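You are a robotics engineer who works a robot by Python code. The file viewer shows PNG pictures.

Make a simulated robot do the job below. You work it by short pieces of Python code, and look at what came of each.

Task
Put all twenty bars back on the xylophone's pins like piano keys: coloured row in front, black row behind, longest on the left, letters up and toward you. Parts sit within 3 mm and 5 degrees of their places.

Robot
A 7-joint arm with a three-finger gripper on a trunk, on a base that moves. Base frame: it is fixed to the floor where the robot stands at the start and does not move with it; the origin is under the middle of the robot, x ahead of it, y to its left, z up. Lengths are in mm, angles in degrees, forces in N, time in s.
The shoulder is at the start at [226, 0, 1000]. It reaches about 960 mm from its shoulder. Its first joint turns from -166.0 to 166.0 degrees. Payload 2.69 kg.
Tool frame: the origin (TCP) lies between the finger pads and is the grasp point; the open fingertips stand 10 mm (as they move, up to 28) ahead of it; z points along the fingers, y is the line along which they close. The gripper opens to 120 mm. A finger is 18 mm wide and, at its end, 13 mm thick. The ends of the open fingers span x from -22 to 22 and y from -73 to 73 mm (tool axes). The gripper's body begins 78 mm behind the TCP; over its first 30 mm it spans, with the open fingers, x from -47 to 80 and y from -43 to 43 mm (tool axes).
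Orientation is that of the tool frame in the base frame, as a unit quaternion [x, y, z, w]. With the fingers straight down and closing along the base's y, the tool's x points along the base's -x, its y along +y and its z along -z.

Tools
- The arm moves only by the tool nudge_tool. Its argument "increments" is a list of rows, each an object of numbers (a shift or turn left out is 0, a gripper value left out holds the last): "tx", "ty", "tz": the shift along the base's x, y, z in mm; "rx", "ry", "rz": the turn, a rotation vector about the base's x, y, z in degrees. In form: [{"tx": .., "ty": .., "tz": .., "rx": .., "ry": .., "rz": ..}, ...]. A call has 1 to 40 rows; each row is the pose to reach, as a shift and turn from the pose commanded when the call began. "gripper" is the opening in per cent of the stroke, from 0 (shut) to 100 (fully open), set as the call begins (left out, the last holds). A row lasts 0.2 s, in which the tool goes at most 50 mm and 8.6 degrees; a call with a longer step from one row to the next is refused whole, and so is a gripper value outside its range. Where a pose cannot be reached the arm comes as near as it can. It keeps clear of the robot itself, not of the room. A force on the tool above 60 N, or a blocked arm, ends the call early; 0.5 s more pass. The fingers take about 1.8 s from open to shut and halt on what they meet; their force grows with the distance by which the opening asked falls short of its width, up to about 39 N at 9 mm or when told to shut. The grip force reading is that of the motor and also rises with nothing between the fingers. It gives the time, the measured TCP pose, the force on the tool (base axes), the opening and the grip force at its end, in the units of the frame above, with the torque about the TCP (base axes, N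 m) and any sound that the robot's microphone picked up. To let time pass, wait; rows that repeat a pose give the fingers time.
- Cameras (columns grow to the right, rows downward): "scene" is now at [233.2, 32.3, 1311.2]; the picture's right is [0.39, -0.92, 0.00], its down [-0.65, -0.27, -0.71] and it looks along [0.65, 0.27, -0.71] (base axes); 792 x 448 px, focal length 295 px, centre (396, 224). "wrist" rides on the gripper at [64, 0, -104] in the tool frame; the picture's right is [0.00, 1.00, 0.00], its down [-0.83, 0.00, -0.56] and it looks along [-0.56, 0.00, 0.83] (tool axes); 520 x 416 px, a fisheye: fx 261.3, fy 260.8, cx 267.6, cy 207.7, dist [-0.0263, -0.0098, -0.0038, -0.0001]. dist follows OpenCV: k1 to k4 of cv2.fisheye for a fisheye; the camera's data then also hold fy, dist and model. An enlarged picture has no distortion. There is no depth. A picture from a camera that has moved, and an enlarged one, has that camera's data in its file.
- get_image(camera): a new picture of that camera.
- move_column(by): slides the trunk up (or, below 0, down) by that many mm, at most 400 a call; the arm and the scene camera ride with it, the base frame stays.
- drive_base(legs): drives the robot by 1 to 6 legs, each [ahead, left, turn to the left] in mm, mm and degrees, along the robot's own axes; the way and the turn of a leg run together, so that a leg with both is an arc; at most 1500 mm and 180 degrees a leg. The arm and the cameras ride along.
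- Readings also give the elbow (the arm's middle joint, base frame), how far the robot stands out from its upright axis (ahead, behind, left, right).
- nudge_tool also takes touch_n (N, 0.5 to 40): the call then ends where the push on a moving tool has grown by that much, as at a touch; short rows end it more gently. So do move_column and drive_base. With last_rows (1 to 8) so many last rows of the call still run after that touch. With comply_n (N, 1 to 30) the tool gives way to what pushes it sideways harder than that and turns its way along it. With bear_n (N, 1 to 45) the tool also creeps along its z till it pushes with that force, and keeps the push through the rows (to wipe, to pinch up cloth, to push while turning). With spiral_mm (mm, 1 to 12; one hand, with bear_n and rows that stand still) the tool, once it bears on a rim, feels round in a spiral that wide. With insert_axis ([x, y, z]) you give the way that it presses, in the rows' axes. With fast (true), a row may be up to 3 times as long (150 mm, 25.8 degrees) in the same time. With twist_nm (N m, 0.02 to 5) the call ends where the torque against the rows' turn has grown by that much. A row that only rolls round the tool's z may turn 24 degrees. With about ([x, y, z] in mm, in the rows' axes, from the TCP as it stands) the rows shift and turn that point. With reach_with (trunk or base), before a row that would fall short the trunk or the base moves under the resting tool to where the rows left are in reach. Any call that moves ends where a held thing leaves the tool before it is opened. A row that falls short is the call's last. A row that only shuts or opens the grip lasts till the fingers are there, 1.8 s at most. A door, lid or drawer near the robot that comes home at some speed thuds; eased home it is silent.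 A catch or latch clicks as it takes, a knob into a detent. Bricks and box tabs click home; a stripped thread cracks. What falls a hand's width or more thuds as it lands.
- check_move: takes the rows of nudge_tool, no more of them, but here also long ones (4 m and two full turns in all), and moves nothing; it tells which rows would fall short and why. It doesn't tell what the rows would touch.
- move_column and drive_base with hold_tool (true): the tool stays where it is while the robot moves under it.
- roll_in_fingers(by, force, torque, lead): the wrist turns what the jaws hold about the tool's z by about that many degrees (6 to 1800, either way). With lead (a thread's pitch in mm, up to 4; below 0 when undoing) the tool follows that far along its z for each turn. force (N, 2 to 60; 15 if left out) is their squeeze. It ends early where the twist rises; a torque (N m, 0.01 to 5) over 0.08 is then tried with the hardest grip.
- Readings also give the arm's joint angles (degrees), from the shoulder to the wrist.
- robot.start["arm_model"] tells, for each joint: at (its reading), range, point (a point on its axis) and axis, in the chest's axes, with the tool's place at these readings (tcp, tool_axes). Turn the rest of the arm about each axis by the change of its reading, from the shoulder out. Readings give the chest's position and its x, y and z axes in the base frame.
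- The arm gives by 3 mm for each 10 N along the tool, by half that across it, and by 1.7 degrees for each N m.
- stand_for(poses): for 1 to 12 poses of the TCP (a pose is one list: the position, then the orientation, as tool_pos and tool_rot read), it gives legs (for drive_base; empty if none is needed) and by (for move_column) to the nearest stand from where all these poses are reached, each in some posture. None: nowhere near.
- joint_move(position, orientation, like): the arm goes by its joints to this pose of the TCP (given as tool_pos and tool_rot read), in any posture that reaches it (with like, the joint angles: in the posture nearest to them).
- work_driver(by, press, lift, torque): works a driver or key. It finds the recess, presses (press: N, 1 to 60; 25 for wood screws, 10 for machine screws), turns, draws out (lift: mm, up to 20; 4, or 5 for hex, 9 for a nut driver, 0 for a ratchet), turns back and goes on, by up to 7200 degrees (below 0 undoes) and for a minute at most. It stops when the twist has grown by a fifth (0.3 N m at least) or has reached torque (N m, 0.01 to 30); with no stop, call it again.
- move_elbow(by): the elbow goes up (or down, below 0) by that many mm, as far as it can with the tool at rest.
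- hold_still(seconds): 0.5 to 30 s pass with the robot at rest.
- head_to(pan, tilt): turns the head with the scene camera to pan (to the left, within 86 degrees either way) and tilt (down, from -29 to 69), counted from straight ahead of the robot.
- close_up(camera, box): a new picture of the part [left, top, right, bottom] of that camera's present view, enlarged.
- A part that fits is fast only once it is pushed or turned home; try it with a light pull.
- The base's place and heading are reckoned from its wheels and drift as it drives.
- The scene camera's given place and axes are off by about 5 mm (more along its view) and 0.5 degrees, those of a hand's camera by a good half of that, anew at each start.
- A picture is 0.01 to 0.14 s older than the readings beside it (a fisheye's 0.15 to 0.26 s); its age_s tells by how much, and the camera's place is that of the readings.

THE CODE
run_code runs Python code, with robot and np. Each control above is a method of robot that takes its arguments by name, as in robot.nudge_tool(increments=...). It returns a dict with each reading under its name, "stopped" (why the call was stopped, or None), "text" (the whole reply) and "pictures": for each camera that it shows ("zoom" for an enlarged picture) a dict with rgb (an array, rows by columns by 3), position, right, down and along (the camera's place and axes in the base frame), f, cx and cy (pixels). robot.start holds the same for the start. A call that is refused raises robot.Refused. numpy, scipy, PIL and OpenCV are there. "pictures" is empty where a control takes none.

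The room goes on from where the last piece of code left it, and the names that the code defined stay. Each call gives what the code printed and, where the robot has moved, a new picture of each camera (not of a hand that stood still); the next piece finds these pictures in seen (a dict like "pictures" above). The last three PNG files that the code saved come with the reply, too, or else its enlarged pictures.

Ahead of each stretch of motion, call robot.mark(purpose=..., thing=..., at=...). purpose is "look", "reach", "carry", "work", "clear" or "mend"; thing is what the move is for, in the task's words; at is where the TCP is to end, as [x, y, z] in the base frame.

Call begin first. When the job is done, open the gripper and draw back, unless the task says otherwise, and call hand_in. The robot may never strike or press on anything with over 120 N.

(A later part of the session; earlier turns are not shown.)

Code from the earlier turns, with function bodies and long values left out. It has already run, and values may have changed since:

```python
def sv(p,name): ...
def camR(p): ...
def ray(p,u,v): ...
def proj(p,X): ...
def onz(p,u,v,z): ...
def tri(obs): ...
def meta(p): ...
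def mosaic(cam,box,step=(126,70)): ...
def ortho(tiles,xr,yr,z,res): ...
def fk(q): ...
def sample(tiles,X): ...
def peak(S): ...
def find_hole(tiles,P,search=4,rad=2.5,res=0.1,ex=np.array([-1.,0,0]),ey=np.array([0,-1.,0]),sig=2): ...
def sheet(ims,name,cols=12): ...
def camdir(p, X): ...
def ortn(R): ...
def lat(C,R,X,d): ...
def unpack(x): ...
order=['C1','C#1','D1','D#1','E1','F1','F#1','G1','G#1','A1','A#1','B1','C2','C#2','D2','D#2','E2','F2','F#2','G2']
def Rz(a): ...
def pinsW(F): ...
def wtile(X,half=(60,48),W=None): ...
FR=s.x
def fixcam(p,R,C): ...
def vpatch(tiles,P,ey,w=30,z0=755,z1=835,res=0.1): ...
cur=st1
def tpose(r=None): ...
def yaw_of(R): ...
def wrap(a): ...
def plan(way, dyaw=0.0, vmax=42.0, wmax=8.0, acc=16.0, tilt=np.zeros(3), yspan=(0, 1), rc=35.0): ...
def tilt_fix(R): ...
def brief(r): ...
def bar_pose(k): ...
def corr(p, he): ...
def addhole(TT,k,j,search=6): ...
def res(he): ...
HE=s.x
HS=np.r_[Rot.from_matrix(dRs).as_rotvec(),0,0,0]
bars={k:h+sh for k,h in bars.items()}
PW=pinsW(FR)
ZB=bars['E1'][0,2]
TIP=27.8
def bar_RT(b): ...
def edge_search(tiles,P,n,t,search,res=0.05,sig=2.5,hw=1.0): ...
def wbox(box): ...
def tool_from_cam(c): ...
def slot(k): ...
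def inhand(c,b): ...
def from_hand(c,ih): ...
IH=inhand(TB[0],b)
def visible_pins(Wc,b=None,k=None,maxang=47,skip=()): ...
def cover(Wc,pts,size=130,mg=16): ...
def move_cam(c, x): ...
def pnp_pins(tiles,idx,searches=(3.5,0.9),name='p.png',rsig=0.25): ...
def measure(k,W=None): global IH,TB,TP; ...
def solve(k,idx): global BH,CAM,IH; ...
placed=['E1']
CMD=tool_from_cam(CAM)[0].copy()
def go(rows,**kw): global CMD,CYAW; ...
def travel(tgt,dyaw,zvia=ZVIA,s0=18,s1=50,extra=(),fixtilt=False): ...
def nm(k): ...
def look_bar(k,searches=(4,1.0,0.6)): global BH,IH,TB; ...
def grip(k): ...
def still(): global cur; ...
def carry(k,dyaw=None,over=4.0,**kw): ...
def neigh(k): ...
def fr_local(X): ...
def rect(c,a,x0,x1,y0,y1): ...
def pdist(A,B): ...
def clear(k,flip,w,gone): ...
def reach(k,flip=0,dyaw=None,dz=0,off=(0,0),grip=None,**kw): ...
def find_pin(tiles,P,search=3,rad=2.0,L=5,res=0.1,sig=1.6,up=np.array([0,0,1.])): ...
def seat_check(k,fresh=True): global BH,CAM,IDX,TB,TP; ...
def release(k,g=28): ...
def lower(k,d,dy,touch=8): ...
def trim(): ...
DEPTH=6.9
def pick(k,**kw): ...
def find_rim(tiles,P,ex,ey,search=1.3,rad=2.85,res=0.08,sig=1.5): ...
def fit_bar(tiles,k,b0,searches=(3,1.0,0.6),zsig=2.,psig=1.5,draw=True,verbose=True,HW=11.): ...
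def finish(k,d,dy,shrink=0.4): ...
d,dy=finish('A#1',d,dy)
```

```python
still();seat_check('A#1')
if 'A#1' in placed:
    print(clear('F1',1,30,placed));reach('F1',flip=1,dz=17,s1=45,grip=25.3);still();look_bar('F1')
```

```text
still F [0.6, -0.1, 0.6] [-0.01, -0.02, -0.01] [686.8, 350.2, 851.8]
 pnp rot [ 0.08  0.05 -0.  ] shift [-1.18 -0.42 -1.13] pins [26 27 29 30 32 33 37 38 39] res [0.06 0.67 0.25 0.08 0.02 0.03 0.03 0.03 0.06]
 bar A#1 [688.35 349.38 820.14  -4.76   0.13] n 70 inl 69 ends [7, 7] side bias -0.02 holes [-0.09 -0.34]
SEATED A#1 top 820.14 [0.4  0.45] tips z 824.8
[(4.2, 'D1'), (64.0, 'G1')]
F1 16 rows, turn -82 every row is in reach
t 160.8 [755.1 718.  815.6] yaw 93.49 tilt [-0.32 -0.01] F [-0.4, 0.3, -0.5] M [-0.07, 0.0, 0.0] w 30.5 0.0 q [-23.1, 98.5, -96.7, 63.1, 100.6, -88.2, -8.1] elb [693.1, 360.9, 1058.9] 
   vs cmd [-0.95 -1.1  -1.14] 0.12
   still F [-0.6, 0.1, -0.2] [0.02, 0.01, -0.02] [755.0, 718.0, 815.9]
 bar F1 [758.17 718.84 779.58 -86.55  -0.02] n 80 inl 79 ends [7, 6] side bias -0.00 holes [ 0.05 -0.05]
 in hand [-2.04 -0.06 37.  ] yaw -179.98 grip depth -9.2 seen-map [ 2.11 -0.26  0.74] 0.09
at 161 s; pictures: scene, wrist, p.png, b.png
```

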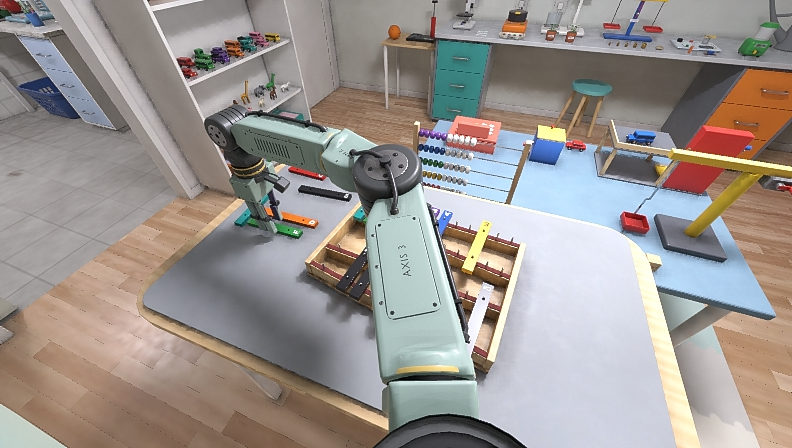

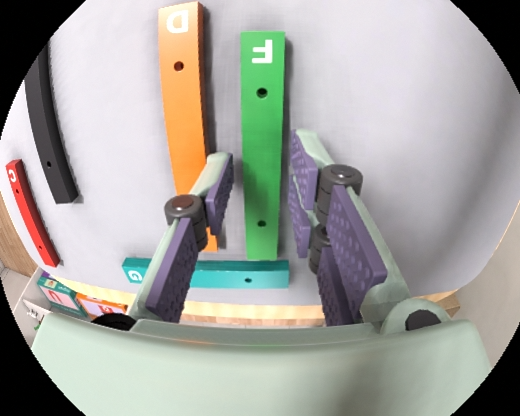

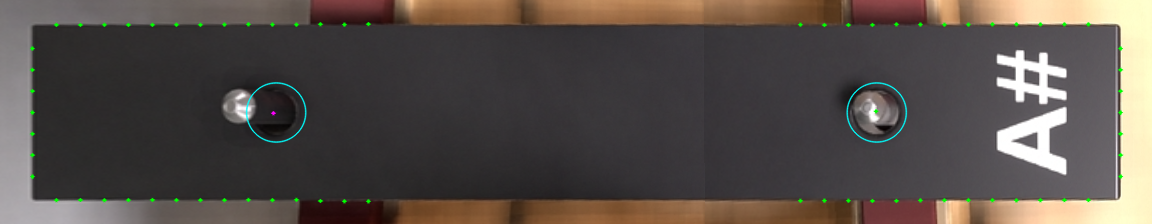

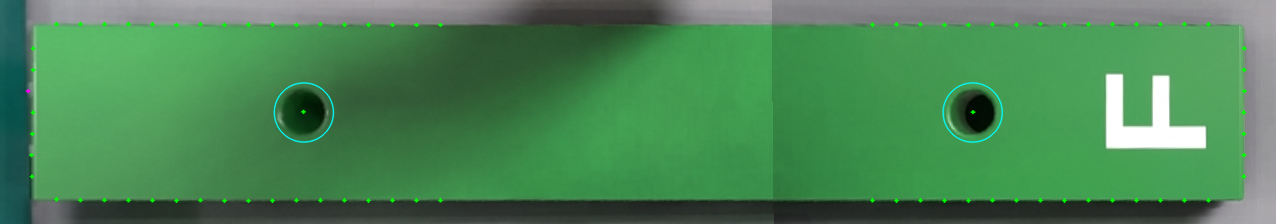

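```python
def release(k,g=28):
    robot.mark(purpose='clear',thing=nm(k),at=cur['tool_pos'])
    go([{}],gripper=g)
    if seat_check(k): return True
    still();return seat_check(k)
p=tpose()[0];robot.mark(purpose='reach',thing=nm('F1'),at=[756,719,799.7])
go(plan([[0,1.0,-(DEPTH-(TIP-IH[0][2]))]],acc=8))
assert abs(cur['contact_force'][2])<2.5
grip('F1');assert 5<TIP-IH[0][2]<10
d,dy=carry('F1',s0=55)
```

```text
t 162.3 [756.2 719.6 800.9] yaw 93.49 tilt [-0.32 -0.01] F [-0.5, 0.0, 0.1] M [0.02, 0.01, 0.01] w 30.5 0.0 q [-23.3, 97.1, -97.0, 63.1, 99.5, -87.2, -7.9] elb [692.1, 363.8, 1050.8] 
   vs cmd [ 0.43 -0.17  0.6 ] 0.08
t 163.1 [756.1 719.6 800.9] yaw 93.49 tilt [-0.32 -0.01] F [-0.5, -0.2, -0.4] M [-0.03, -0.01, -0.04] w 21.9 22.3 q [-23.3, 97.1, -97.0, 63.1, 99.5, -87.2, -7.9] elb [692.1, 363.8, 1050.8] 
 bar F1 [756.86 718.38 778.85 -86.35  -0.03] n 80 inl 80 ends [7, 7] side bias -0.00 holes [0.1  0.01]
 in hand [-0.31 -0.09 21.41] yaw 179.85 grip depth 6.4 seen-map [ 0.81 -0.72  0.01] 0.28
F1 17 rows, turn 82 every row is in reach
t 166.9 [859.1 253.8 866.7] yaw 174.73 tilt [-0.12 -0.11] F [-0.4, -0.7, 0.3] M [-0.01, -0.02, -0.01] w 21.9 22.1 q [45.4, 96.5, -80.7, 105.1, 98.6, -97.3, -114.2] elb [651.5, -40.0, 1051.9] 
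   vs cmd [ 1.54 -1.15  0.21] -0.21
   still F [-0.1, -0.9, -0.7] [-0.01, 0.01, -0.03] [858.9, 253.7, 867.0]
 pnp rot [ 0.07 -0.   -0.07] shift [-0.21  0.16 -0.37] pins [ 0  1  2  4  5  6 12 18 19 20 26 27 29 30] res [0.02 0.03 0.05 0.06 0.03 0.02 0.06 0.01 0.1  0.06 0.03 0.02 0.03 0.02]
 bar F1 [859.35 253.55 845.4   -5.29   0.09] n 80 inl 78 ends [7, 7] side bias -0.04 holes [ 0.11 -0.12]
 offset [-2.09  1.51] yaw 0.38 bottom over tips 5.3 pitch 0.09 inhand [-0.27 -0.12 21.51] tool [859.54 253.45 866.91] tilt [-0.11 -0.19]
at 167 s; pictures: scene, wrist, b.png, p.png
```

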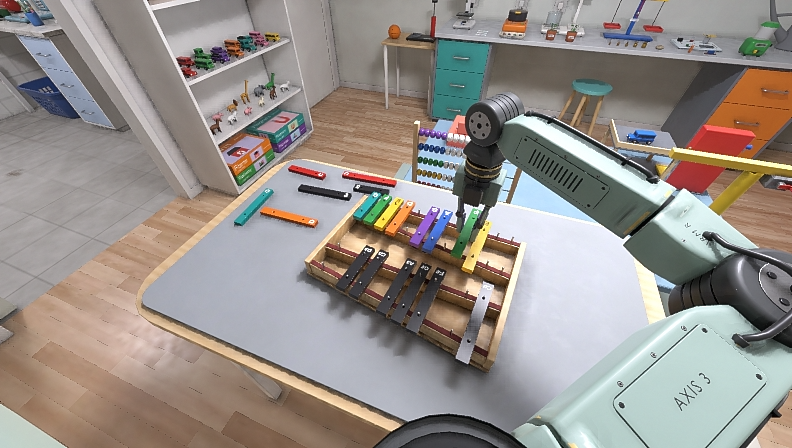

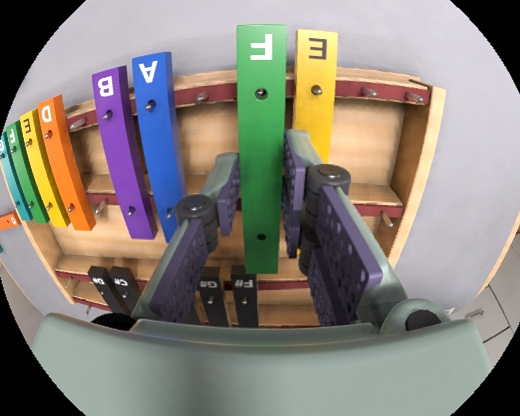

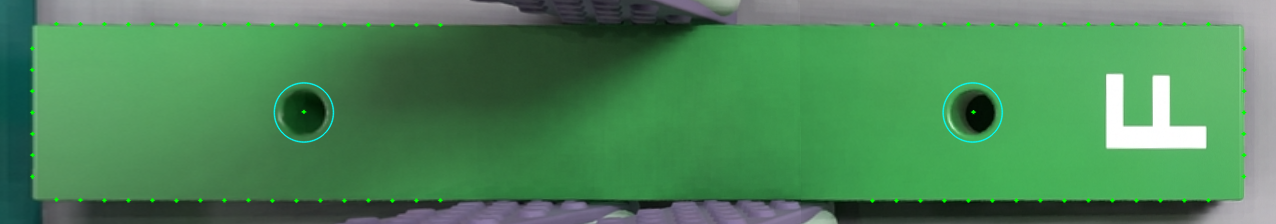

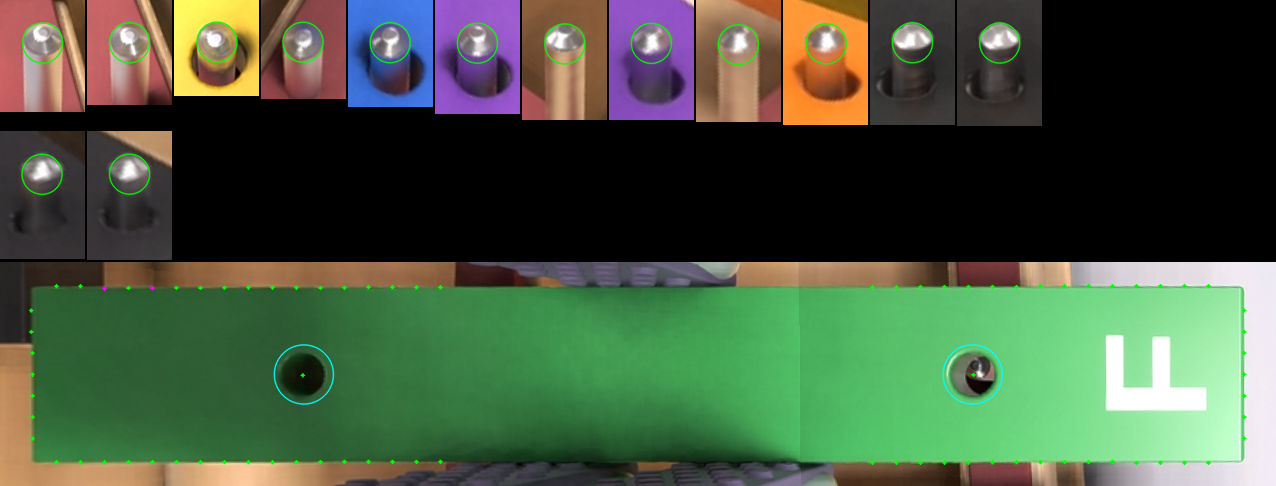

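```python
d,dy=finish('F1',d,dy)
if 'F1' in placed: pick('D1',flip=1);d,dy=carry('D1',s0=55)
```

```text
t 168.9 [856.6 256.4 853.6] yaw 175.07 tilt [-0.23 -0.1 ] F [0.2, 0.1, 0.7] M [-0.01, 0.03, -0.01] w 21.9 22.0 q [45.4, 95.2, -81.8, 106.0, 97.2, -96.4, -113.9] elb [650.6, -39.4, 1041.8] 
   vs cmd [0.35 0.52 1.36] -0.18
t 169.4 [856.6 256.4 853.5] yaw 175.07 tilt [-0.23 -0.1 ] F [-1.0, -0.5, -0.1] M [0.03, -0.02, 0.0] w 33.4 0.0 q [45.5, 95.2, -81.8, 106.0, 97.2, -96.4, -113.9] elb [650.6, -39.4, 1041.8] 
 pnp rot [ 0.04 -0.09 -0.05] shift [-1.29 -0.33 -0.19] pins [ 0  1  2  4  5  6 12 17 18 19 20 30] res [0.05 0.03 0.09 0.07 0.06 0.01 0.01 0.02 0.08 0.05 0.06 0.1 ]
 bar F1 [857.18 255.29 822.    -4.63  -0.03] n 80 inl 80 ends [7, 7] side bias -0.05 holes [ 0.18 -0.17]
NOT SEATED F1 top 822.00 [ 0.08 -0.23] tips z 824.8
   still F [-0.1, 0.5, 0.6] [0.0, -0.03, 0.0] [856.5, 256.4, 853.6]
 pnp rot [ 0.04 -0.07 -0.05] shift [-1.29 -0.33 -0.15] pins [ 0  1  2  4  5  6 12 17 18 19 20 30] res [0.05 0.03 0.1  0.08 0.05 0.   0.03 0.22 0.07 0.05 0.05 0.1 ]
 bar F1 [857.18 255.48 820.23  -5.24   0.12] n 80 inl 76 ends [5, 7] side bias -0.06 holes [ 0.02 -0.33]
SEATED F1 top 820.23 [ 0.07 -0.42] tips z 824.9
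D1 17 rows, turn -82 every row is in reach
t 173.7 [797.3 709.6 799.8] yaw 93.73 tilt [0.07 0.25] F [0.1, 0.1, -0.2] M [-0.01, 0.01, -0.03] w 33.4 0.1 q [-22.9, 96.5, -96.7, 56.6, 99.3, -88.0, -14.9] elb [695.6, 361.3, 1040.1] 
   vs cmd [-2.85  1.76  0.06] 0.04
 bar D1 [800.22 707.59 778.02 -85.97   2.65] n 68 inl 62 ends [7, 5] side bias -0.00 holes [-0.05 -1.29]
 in hand [ 1.28 -1.64 20.71] yaw 179.61 grip depth 7.1 seen-map [ 0.07 -0.25 -0.82] 0.35
t 174.8 [797.4 709.5 800.1] yaw 93.73 tilt [0.08 0.08] F [0.3, 0.3, 0.4] M [-0.08, 0.04, 0.0] w 21.9 22.3 q [-22.9, 96.5, -96.7, 56.7, 99.3, -88.0, -14.9] elb [696.4, 363.3, 1041.0] 
 bar D1 [798.74 707.85 778.51 -86.15   0.13] n 88 inl 88 ends [7, 7] side bias -0.01 holes [ 0.01 -0.13]
 in hand [ 0.88 -0.09 20.65] yaw 179.81 grip depth 7.1 seen-map [-1.4   0.01 -0.33] 0.16
D1 18 rows, turn 81 every row is in reach
t 178.9 [852.8 190.9 864.3] yaw 175.07 tilt [-0.11  0.12] F [0.4, 0.3, -0.5] M [0.01, -0.02, -0.02] w 21.9 22.4 q [53.6, 95.5, -79.9, 106.8, 98.4, -98.2, -120.9] elb [617.7, -77.2, 1045.2] 
   vs cmd [ 1.9  -0.39 -1.43] 0.17
   still F [-0.1, -0.1, -0.8] [-0.02, -0.02, 0.0] [852.4, 190.8, 864.7]
 pnp rot [ 0.1  -0.09  0.02] shift [-0.93  0.44 -1.27] pins [ 0  2  3  4 16 17 18 24 25 28 29] res [0.03 0.01 0.06 0.02 0.06 0.05 0.05 0.02 0.03 0.06 0.06]
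 bar D1 [854.68 190.44 844.36  -4.85   0.19] n 87 inl 78 ends [4, 6] side bias -0.02 holes [0.12 0.  ]
 offset [-2.9   0.86] yaw -0.06 bottom over tips 4.3 pitch 0.19 inhand [ 0.85 -0.06 20.48] tool [853.9  190.49 864.85] tilt [-0.1   0.19]
at 179 s; pictures: scene, wrist, b.png, p.png
```

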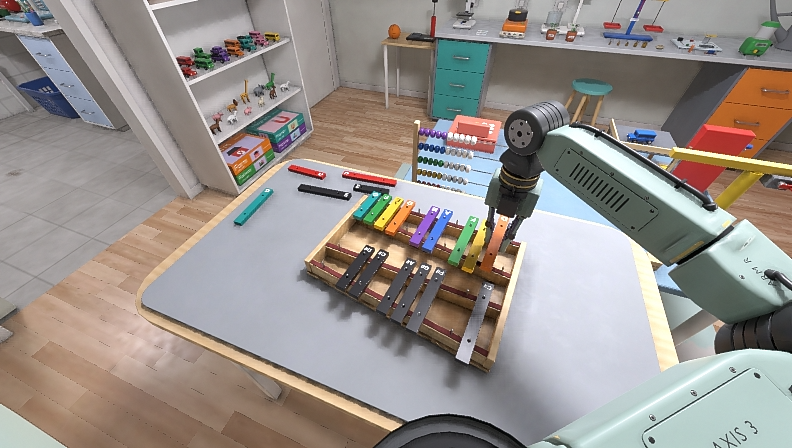

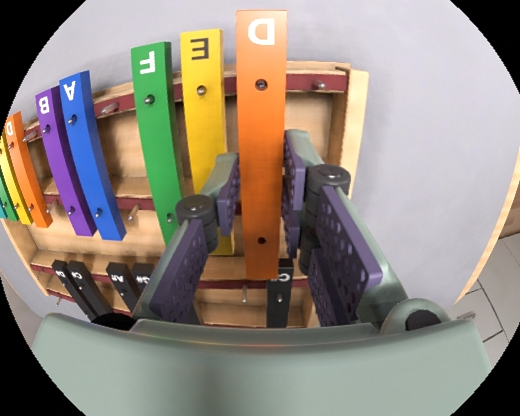

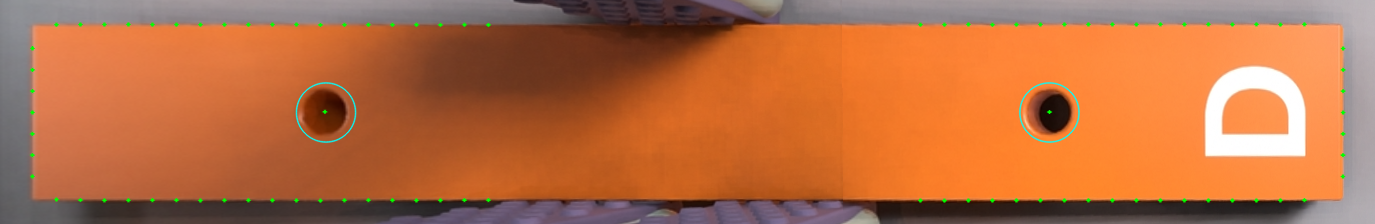

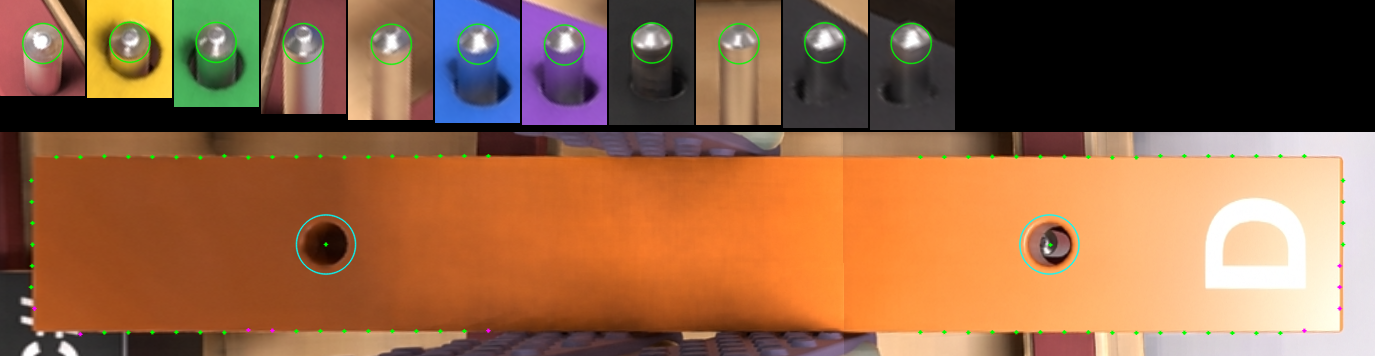

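```python
d,dy=finish('D1',d,dy);print(len(placed),[k for k in order if k not in placed])
```

```text
t 180.8 [849.  190.8 854.7] yaw 174.84 tilt [-0.11  0.12] F [3.5, -0.6, 1.1] M [-0.01, -0.12, 0.03] w 21.9 21.7 q [54.1, 94.5, -80.6, 108.3, 97.2, -97.6, -120.1] elb [615.1, -81.9, 1039.8] 
   vs cmd [ 0.04 -1.11  1.64] -0.05
t 181.6 [848.8 190.7 854.6] yaw 174.84 tilt [-0.11  0.12] F [-0.5, 0.3, 0.2] M [-0.04, 0.01, 0.02] w 33.2 0.0 q [54.1, 94.5, -80.6, 108.3, 97.2, -97.5, -120.1] elb [615.1, -81.9, 1039.8] 
 pnp rot [ 0.03 -0.01 -0.02] shift [-0.64  0.12 -0.52] pins [ 0  2  3  4 16 17 18 24 25 28] res [0.02 0.01 0.04 0.01 0.04 0.03 0.06 0.02 0.01 0.11]
 bar D1 [850.72 191.4  819.98  -5.76  -0.11] n 88 inl 79 ends [4, 5] side bias 0.01 holes [0.62 0.05]
SEATED D1 top 819.98 [ 1.06 -0.1 ] tips z 825.5
15 ['C1', 'D#1', 'G1', 'C2', 'F#2']
at 182 s; pictures: scene, wrist, p.png
```

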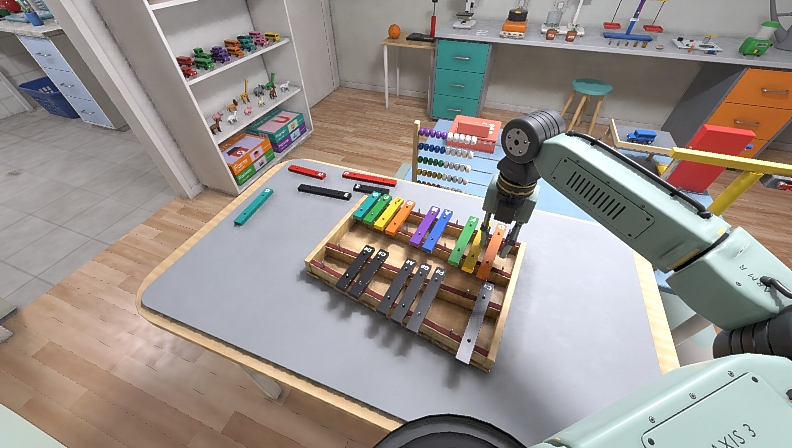

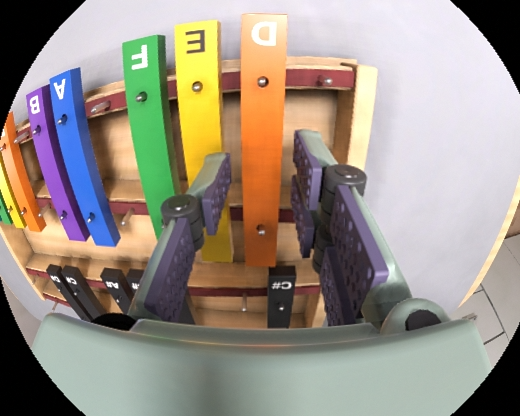

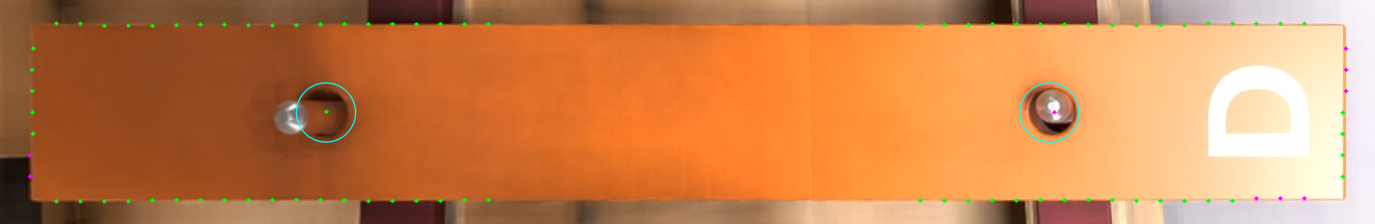

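```python
robot.mark(purpose='clear',thing=nm('D1'),at=[849,191,905])
go(plan([[0,0,905-CMD[2]]]))
robot.mark(purpose='reach',thing=nm('G1'),at=[843,491,905])
cur=robot.drive_base(legs=[[-6,300,0]]);brief(cur);print(cur['robot x, y, heading']);CMD=tpose()[0].copy();CYAW=yaw_of(tpose()[1])
still()
W=robot.get_image(camera='wrist')['pictures']['wrist'];Wc=corr(W,HE);IDX=visible_pins(Wc);print(IDX)
TP=[wbox(bx) for bx in cover(Wc,PW[IDX],mg=22)]
x,ims=pnp_pins(TP,IDX,searches=(9,3,0.7),rsig=0.6);sheet(ims,'p.png',12)
```

```text
t 182.9 [849.6 193.4 904.2] yaw 174.84 tilt [-0.11  0.12] F [-0.6, -0.5, 0.0] M [-0.01, 0.02, 0.03] w 33.2 0.0 q [53.7, 99.7, -77.4, 106.1, 102.9, -99.3, -120.7] elb [615.6, -74.8, 1075.5] 
   vs cmd [ 0.63  1.82 -0.8 ] -0.03
t 185.9 [842.6 497.4 905.6] yaw 175.19 tilt [-0.11  0.  ] F [0.1, 0.5, -0.2] M [-0.01, 0.01, 0.03] w 33.2 0.0 q [53.8, 99.7, -77.4, 106.1, 102.9, -99.4, -120.7] elb [610.5, 230.0, 1074.6] 
[145.2, 495.9, 0.3]
   still F [0.0, -0.2, -0.1] [0.0, -0.03, 0.01] [842.8, 497.9, 905.4]
[7, 8, 9, 10, 11, 17, 18, 19, 20, 21, 23, 26, 27, 28, 31, 33, 34, 39]
 pnp rot [ 0.12 -0.06 -0.09] shift [-1.77  1.95  0.17] pins [ 7  8  9 10 11 17 18 19 20 21 23 26 27 28 31 33 34 39] res [0.03 0.09 0.01 0.04 0.05 0.03 0.07 0.01 0.19 0.04 0.18 0.01 0.02 0.04 0.03 0.01 0.04 0.32]
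at 186 s; pictures: scene, wrist, p.png
```

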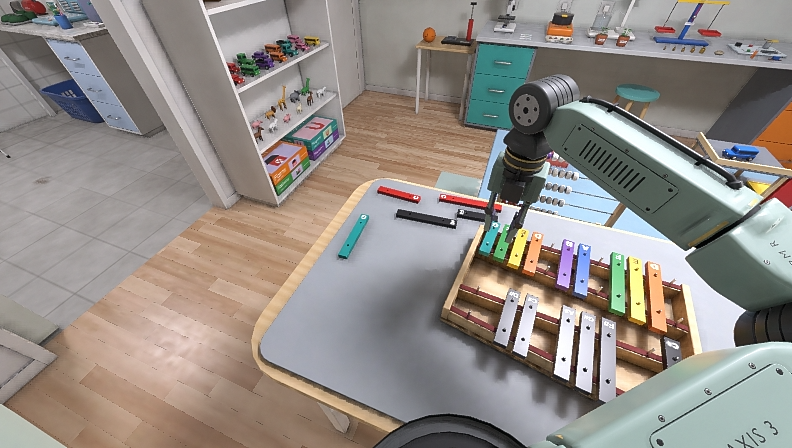

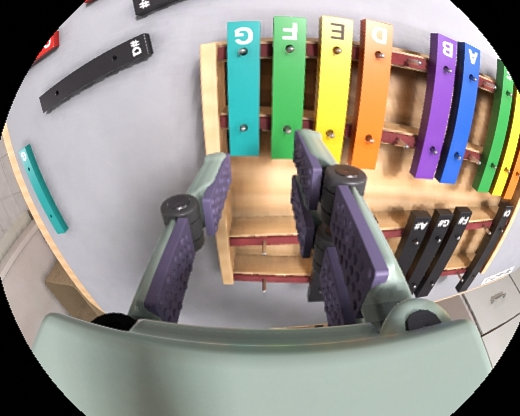

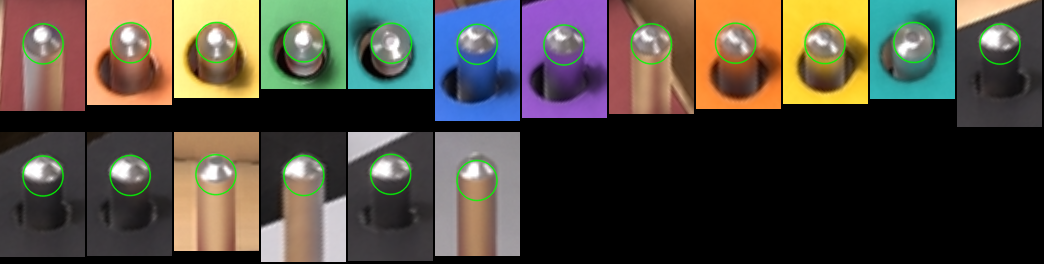

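```python
sh2=np.array([1.0,-2.0,0]);bars={k:h+sh2 for k,h in bars.items()};FR[:3]+=sh2;PW=pinsW(FR)
Zs=[corr(robot.close_up(camera='scene',box=b)['pictures']['zoom'],HS) for b in([372,175,504,249.67],[300,200,432,274.67])]
for k in('G1','D#1','C2','C1','F#2'): print(k,[ (find_hole(Zs,bars[k][j],rad=2.6)[0]-bars[k][j])[:2] for j in(0,1)])
c,a=bar_pose('G1');tgt=np.array([c[0],c[1],ZB-DEPTH+TIP]);dd=tgt-CMD;dy=wrap(a+180-CYAW)
rows=plan([[dd[0],dd[1],-5],dd],dy,yspan=(0,.8));t=robot.check_move(increments=rows)['text'];print(t);assert t.startswith('every')
robot.mark(purpose='reach',thing=nm('G1'),at=tgt.tolist());go(rows);look_bar('G1')
assert abs(IH[0][1])<3.5 and abs(cur['tool_pos'][2]-tgt[2])<3 and abs(IH[0][0])<5
grip('G1');assert 5<TIP-IH[0][2]<10
d,dy=carry('G1',s0=40)
```

```text
G1 [array([0.32, 0.07]), array([0.25, 0.12])]
D#1 [array([0.29, 0.12]), array([0.26, 0.15])]
C2 [array([0.42, 0.12]), array([0.27, 0.11])]
C1 [array([0.31, 0.17]), array([0.26, 0.18])]
F#2 [array([0.27, 0.19]), array([ 3.86, -3.23])]
every row is in reach
t 189.4 [800.1 821.  800.2] yaw -174.84 tilt [-0.46 -0.02] F [0.3, 0.9, -0.5] M [0.01, -0.02, 0.0] w 33.2 0.0 q [10.0, 95.7, -91.3, 94.5, 95.6, -88.6, -100.6] elb [732.3, 470.4, 1042.3] 
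   vs cmd [-1.89  0.71  0.46] -0.12
 bar G1 [803.79 820.71 778.43   5.25   0.53] n 76 inl 74 ends [7, 7] side bias -0.02 holes [-0.29 -0.53]
 in hand [ 1.2   0.24 20.29] yaw 179.81 grip depth 7.5 seen-map [ 1.8   0.42 -0.41] -0.03
t 190.6 [800.2 821.  800.2] yaw -174.96 tilt [-0.46 -0.02] F [-0.6, 0.4, 0.4] M [0.05, 0.01, 0.0] w 21.9 22.0 q [10.0, 95.7, -91.3, 94.6, 95.6, -88.6, -100.6] elb [732.3, 470.4, 1042.3] 
 bar G1 [803.93 821.05 777.82   5.24   0.61] n 76 inl 74 ends [7, 7] side bias -0.02 holes [-0.27 -0.53]
 in hand [ 1.36 -0.15 20.78] yaw 179.81 grip depth 7.0 seen-map [ 1.94  0.76 -1.02] -0.04
G1 19 rows, turn -10 every row is in reach
t 194.9 [860.9 285.3 864.7] yaw 174.96 tilt [-0.46 -0.09] F [0.6, 0.2, 0.3] M [-0.03, 0.01, 0.0] w 21.9 22.7 q [70.8, 93.9, -80.7, 95.1, 94.4, -99.1, -150.0] elb [524.7, 168.2, 1042.7] 
   vs cmd [ 1.27  0.38 -1.16] 0.05
   still F [0.4, 0.2, -0.8] [0.01, -0.01, 0.02] [861.1, 285.4, 865.2]
 pnp rot [ 0.06 -0.03 -0.05] shift [-0.54  0.03 -1.26] pins [ 1  2  3  5  6  7 12 13 18 19 20 21 26 27 28 30 31] res [0.04 0.01 0.11 0.17 0.1  0.43 0.05 0.08 0.03 0.05 0.07 0.07 0.06 0.02 0.01 0.05 0.03]
 bar G1 [862.64 284.26 844.08  -4.86  -0.13] n 76 inl 72 ends [7, 3] side bias -0.03 holes [ 0.13 -0.11]
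 offset [-1.64  0.69] yaw -0.05 bottom over tips 4.0 pitch -0.13 inhand [ 1.25 -0.04 20.06] tool [861.37 284.46 864.13] tilt [-0.37 -0.07]
at 195 s; pictures: scene, wrist, b.png, p.png
```

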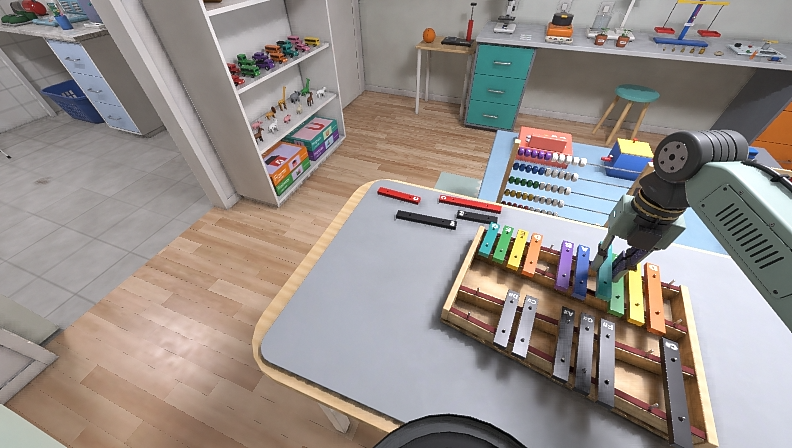

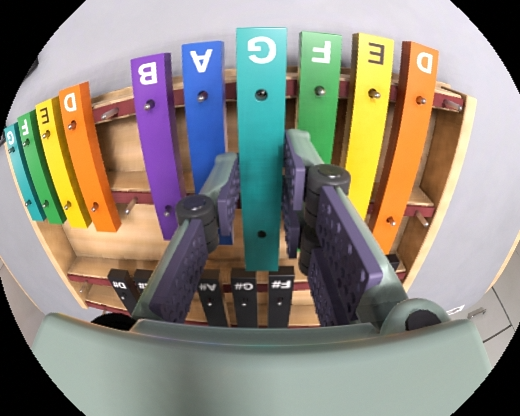

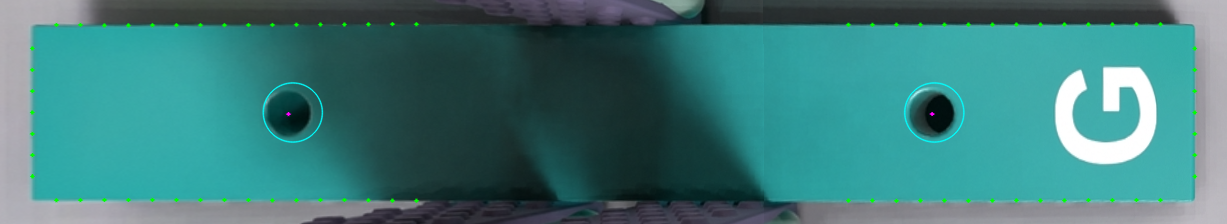

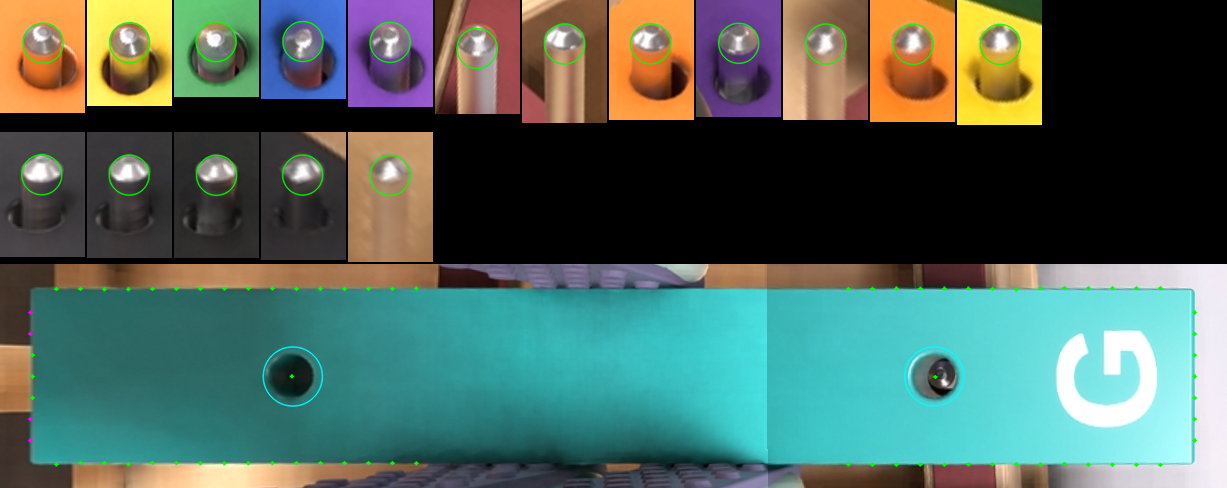

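```python
d,dy=finish('G1',d,dy)
if 'G1' in placed: pick('D#1',flip=1);d,dy=carry('D#1',s0=60)
```

```text
t 196.8 [858.8 285.4 853.6] yaw 174.96 tilt [-0.34  0.13] F [-0.2, 0.2, 0.3] M [0.05, 0.01, -0.01] w 21.9 22.6 q [71.2, 92.9, -81.3, 95.9, 93.5, -98.5, -149.7] elb [523.7, 164.0, 1032.6] 
   vs cmd [ 0.06 -0.16 -0.37] 0.09
t 197.6 [858.8 285.4 853.5] yaw 174.96 tilt [-0.34  0.13] F [0.9, 0.1, -0.2] M [0.01, 0.0, 0.01] w 33.1 0.0 q [71.2, 92.9, -81.3, 95.9, 93.5, -98.5, -149.7] elb [523.7, 164.0, 1032.6] 
 pnp rot [0.04 0.04 0.02] shift [-0.37 -1.   -1.15] pins [ 1  2  3  5  6  7 12 13 18 19 20 21 26] res [0.   0.02 0.16 0.1  0.05 0.29 0.05 0.08 0.1  0.11 0.06 0.06 0.15]
 bar G1 [860.61 284.71 820.07  -4.94  -0.04] n 76 inl 72 ends [3, 7] side bias -0.03 holes [ 0.17 -0.06]
SEATED G1 top 820.07 [0.38 0.24] tips z 825.1
D#1 16 rows, turn -79 every row is in reach
t 201.4 [925.4 675.4 799.6] yaw 96.32 tilt [-0.33  0.14] F [-0.3, -0.2, -0.9] M [-0.01, 0.0, 0.0] w 33.1 0.0 q [23.9, 96.4, -93.1, 83.8, 96.7, -87.9, -36.5] elb [717.2, 385.4, 1043.4] 
   vs cmd [-0.35  2.01 -0.14] 0.00
 bar D#1 [926.18 672.73 778.58 -83.51  -0.03] n 85 inl 81 ends [7, 6] side bias -0.00 holes [-0.01 -0.29]
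 in hand [ 0.3  -0.27 19.61] yaw 179.81 grip depth 8.2 seen-map [ 0.43 -0.65 -0.26] 0.17
t 202.6 [925.4 675.4 799.7] yaw 96.32 tilt [-0.33  0.14] F [-0.6, 0.2, -1.0] M [0.02, 0.01, 0.0] w 22.0 22.1 q [23.9, 96.4, -93.1, 83.8, 96.7, -87.9, -36.5] elb [717.2, 385.4, 1043.4] 
 bar D#1 [925.86 672.89 778.26 -83.5   -0.04] n 85 inl 81 ends [7, 7] side bias 0.01 holes [ 0.01 -0.22]
 in hand [ 0.13 -0.06 19.93] yaw 179.79 grip depth 7.9 seen-map [ 0.11 -0.5  -0.58] 0.18
D#1 18 rows, turn 79 every row is in reach
t 206.7 [678.5 221.  864.5] yaw 174.96 tilt [ 0.11 -0.12] F [0.0, 0.2, -0.9] M [-0.02, 0.01, 0.0] w 22.0 22.3 q [101.8, 92.6, -77.0, 120.1, 98.9, -99.8, -155.5] elb [334.6, 135.2, 1033.3] 
   vs cmd [-0.17  0.75 -0.5 ] 0.07
   still F [0.0, -0.5, -0.8] [-0.01, 0.02, 0.0] [678.6, 221.1, 864.6]
 pnp rot [-0.14 -0.06  0.04] shift [-0.48  0.3  -0.45] pins [24 26 27 35 36] res [0.03 0.11 0.07 0.03 0.02]
 bar D#1 [679.99 220.98 844.94  -4.76   0.11] n 86 inl 84 ends [6, 7] side bias -0.03 holes [ 0.55 -0.09]
 offset [-1.19 -0.68] yaw -0.14 bottom over tips 4.9 pitch 0.11 inhand [-0.14 -0.1  20.17] tool [680.05 220.92 865.11] tilt [-0.15 -0.21]
at 207 s; pictures: scene, wrist, b.png, p.png
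```

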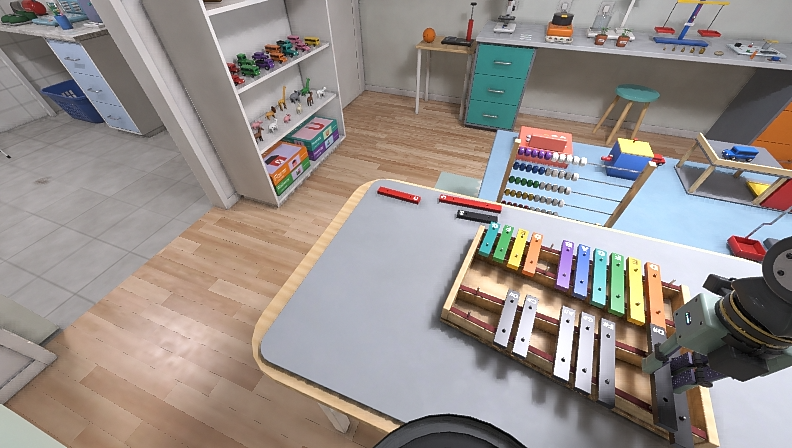

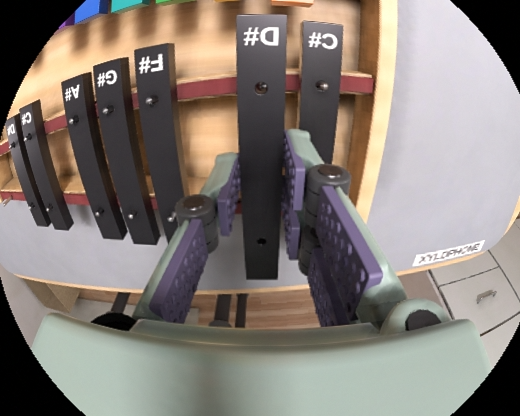

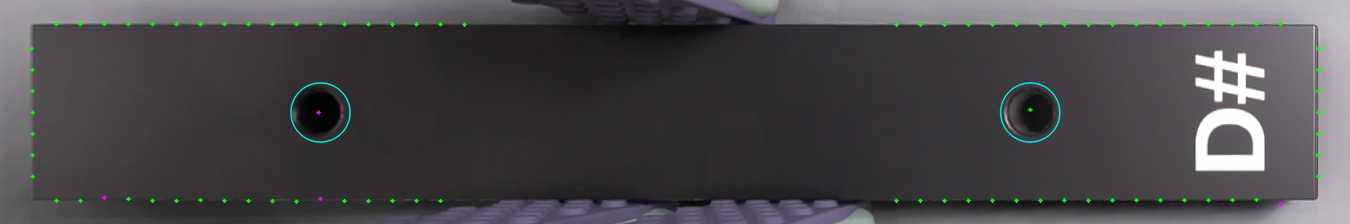

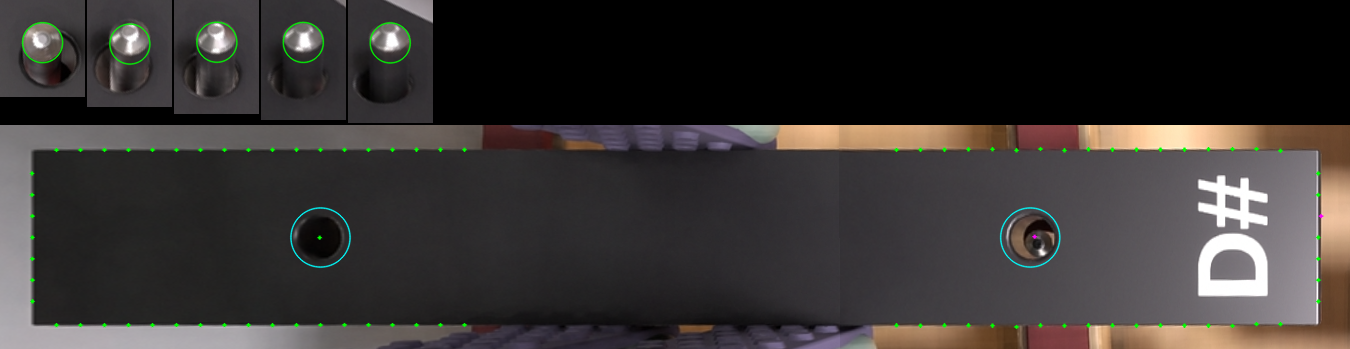

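```python
d[0]-=0.25
d,dy=finish('D#1',d,dy)
if 'D#1' in placed: pick('C2',flip=1);d,dy=carry('C2',s0=40)
```

```text
t 208.6 [678.5 220.7 852.1] yaw 174.96 tilt [ 0.22 -0.12] F [-0.9, 1.9, 0.2] M [0.05, 0.02, -0.01] w 22.0 21.9 q [102.1, 91.5, -78.3, 120.4, 97.4, -99.2, -155.7] elb [334.3, 134.7, 1026.0] 
   vs cmd [ 0.96  0.73 -0.24] 0.19
t 209.1 [678.6 218.7 852.5] yaw 174.84 tilt [-0.23 -0.1 ] F [0.8, 0.7, -0.1] M [0.01, -0.02, 0.01] w 33.3 0.2 q [102.1, 91.5, -78.5, 120.6, 96.9, -99.0, -155.6] elb [330.8, 133.4, 1024.1] 
 pnp rot [-0.16 -0.06 -0.05] shift [-0.56  0.58 -1.52] pins [24 26 27 34 35 36] res [0.02 0.12 0.08 0.03 0.03 0.02]
 bar D#1 [679.14 220.12 821.25  -4.68   0.35] n 86 inl 76 ends [4, 5] side bias -0.03 holes [ 0.77 -0.26]
NOT SEATED D#1 top 821.25 [-0.34  0.18] tips z 823.5
   still F [0.4, 0.6, -0.5] [0.02, 0.02, 0.01] [678.6, 219.0, 852.5]
 pnp rot [-0.16 -0.08 -0.05] shift [-0.68  0.26 -1.61] pins [24 26 27 34 35 36] res [0.03 0.1  0.07 0.03 0.02 0.05]
 bar D#1 [679.09 220.62 820.34  -4.36  -0.09] n 86 inl 80 ends [4, 7] side bias -0.03 holes [ 0.73 -0.01]
SEATED D#1 top 820.34 [-0.29 -0.31] tips z 823.5
C2 21 rows, turn -85 every row is in reach
t 214.2 [989.6 777.6 798.3] yaw 90.00 tilt [-0.24 -0.08] F [-0.4, -0.1, 0.4] M [0.01, 0.03, 0.04] w 33.3 0.1 q [0.5, 97.7, -100.7, 51.2, 102.5, -86.7, -40.2] elb [728.5, 525.4, 1046.8] 
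   vs cmd [-0.2  -0.67 -1.44] 0.11
 bar C2 [991.39 778.17 776.68 -89.91  -0.14] n 64 inl 59 ends [5, 6] side bias 0.01 holes [0.65 0.22]
 in hand [-1.18 -0.69 22.23] yaw 179.85 grip depth 5.6 seen-map [ 1.59 -0.1  -2.16] 0.20
t 215.3 [989.5 777.7 798.5] yaw 90.00 tilt [-0.24 -0.08] F [-0.2, -0.6, 0.3] M [0.02, 0.0, -0.02] w 22.1 22.1 q [0.5, 97.7, -100.7, 51.2, 102.5, -86.7, -40.1] elb [728.5, 525.4, 1046.8] 
 bar C2 [990.69 778.24 778.79 -89.9   -0.22] n 64 inl 61 ends [5, 7] side bias 0.02 holes [0.65 0.15]
 in hand [-1.23 -0.08 20.23] yaw 179.86 grip depth 7.6 seen-map [ 0.89 -0.03 -0.05] 0.21
C2 17 rows, turn 85 every row is in reach
t 219.1 [871.8 378.3 864.1] yaw 174.73 tilt [-0.01 -0.11] F [-0.2, -0.4, -0.6] M [0.02, 0.02, -0.01] w 22.1 22.6 q [63.8, 101.1, -85.7, 99.2, 101.7, -92.3, -138.6] elb [562.4, 196.5, 1077.6] 
   vs cmd [ 1.37 -2.1  -1.2 ] -0.23
   still F [0.1, -0.6, 0.2] [0.0, 0.03, 0.0] [871.8, 378.2, 864.5]
 pnp rot [ 0.09 -0.05 -0.07] shift [-0.85 -0.85 -0.5 ] pins [ 3  4  5  6  8  9 10 11 13 14 15 16 21 22 23 24 25 29 30] res [0.03 0.01 0.02 0.13 0.65 0.08 0.05 0.04 0.07 0.03 0.05 0.04 0.07 0.04 0.06 0.05 0.05 0.04 0.03]
 bar C2 [871.03 378.19 844.97  -5.18   0.1 ] n 64 inl 62 ends [7, 5] side bias -0.05 holes [ 0.08 -0.15]
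 offset [-1.82  2.41] yaw 0.27 bottom over tips 4.9 pitch 0.10 inhand [-0.56 -0.11 19.98] tool [871.52 378.01 864.95] tilt [ 0.05 -0.15]
at 220 s; pictures: scene, wrist, b.png, p.png
```

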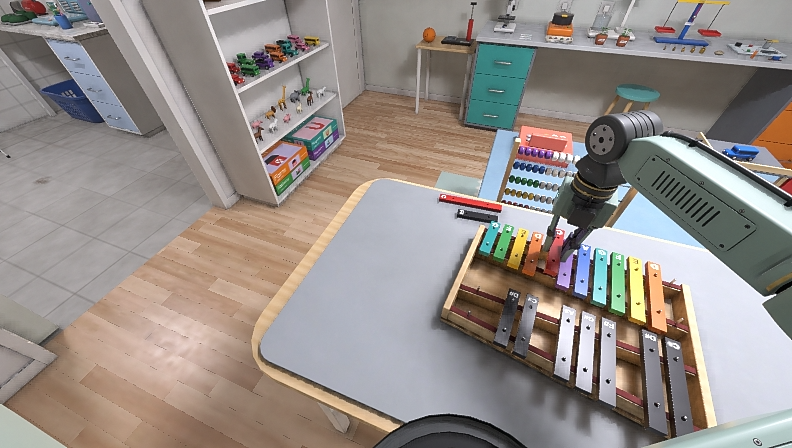

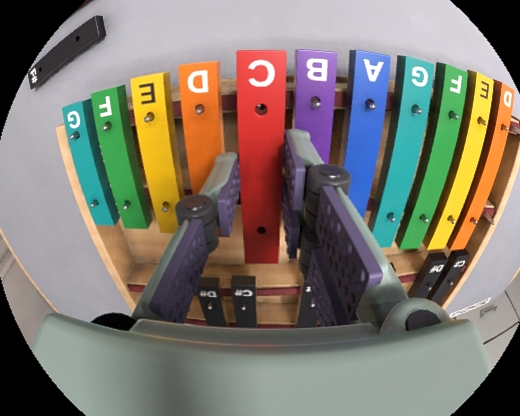

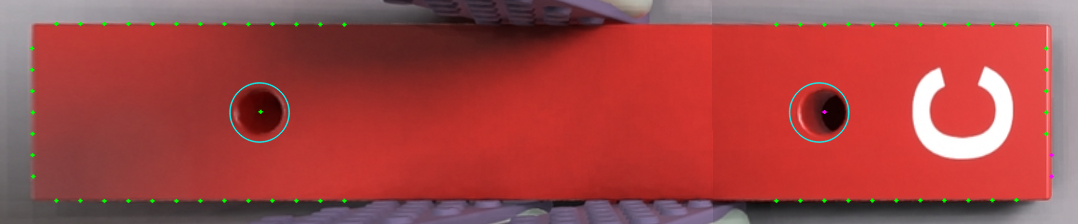

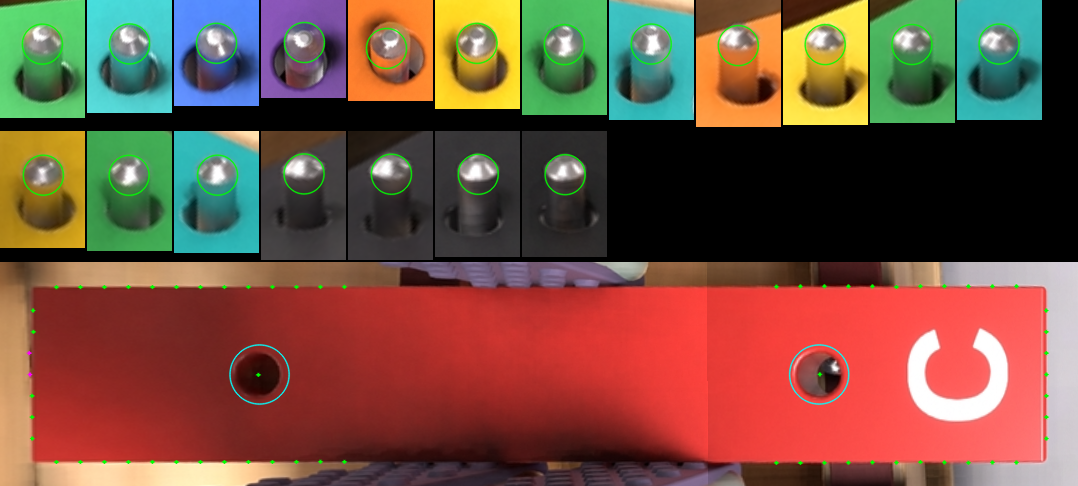

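```python
d,dy=finish('C2',d,dy,shrink=0.7)
if 'C2' in placed:
    print(clear('C1',0,33,placed));pick('C1',s1=60);d,dy=carry('C1',s0=60)
```

```text
t 221.4 [869.7 381.1 859.6] yaw 175.19 tilt [ 0.11 -0.12] F [-0.1, -0.8, 0.8] M [-0.02, -0.05, -0.04] w 22.1 22.4 q [63.7, 100.4, -85.9, 99.9, 100.9, -92.0, -138.3] elb [559.8, 192.5, 1071.4] STOP stopped in row 6: the force on the tool changed by as much as was asked; the commanded pose now lies on the row's line, as far along as the tool got
   still F [0.0, -0.9, 0.6] [0.0, -0.03, 0.0] [869.7, 381.1, 859.7]
 pnp rot [ 0.06 -0.06  0.01] shift [-1.27 -0.12 -0.52] pins [ 4  5  6  8  9 10 14 15 16 21 22 23 24 25] res [0.02 0.04 0.09 0.63 0.09 0.07 0.07 0.06 0.03 0.05 0.03 0.06 0.03 0.05]
 bar C2 [870.01 381.34 838.23  -4.72   0.09] n 64 inl 64 ends [7, 7] side bias -0.05 holes [ 0.06 -0.11]
 offset [-0.8  -0.74] yaw -0.19 bottom over tips -1.8 pitch 0.09 inhand [-0.56 -0.11 19.96] tool [870.5  381.18 858.19] tilt [ 0.02 -0.18]
at 222 s; pictures: scene, wrist, p.png
```

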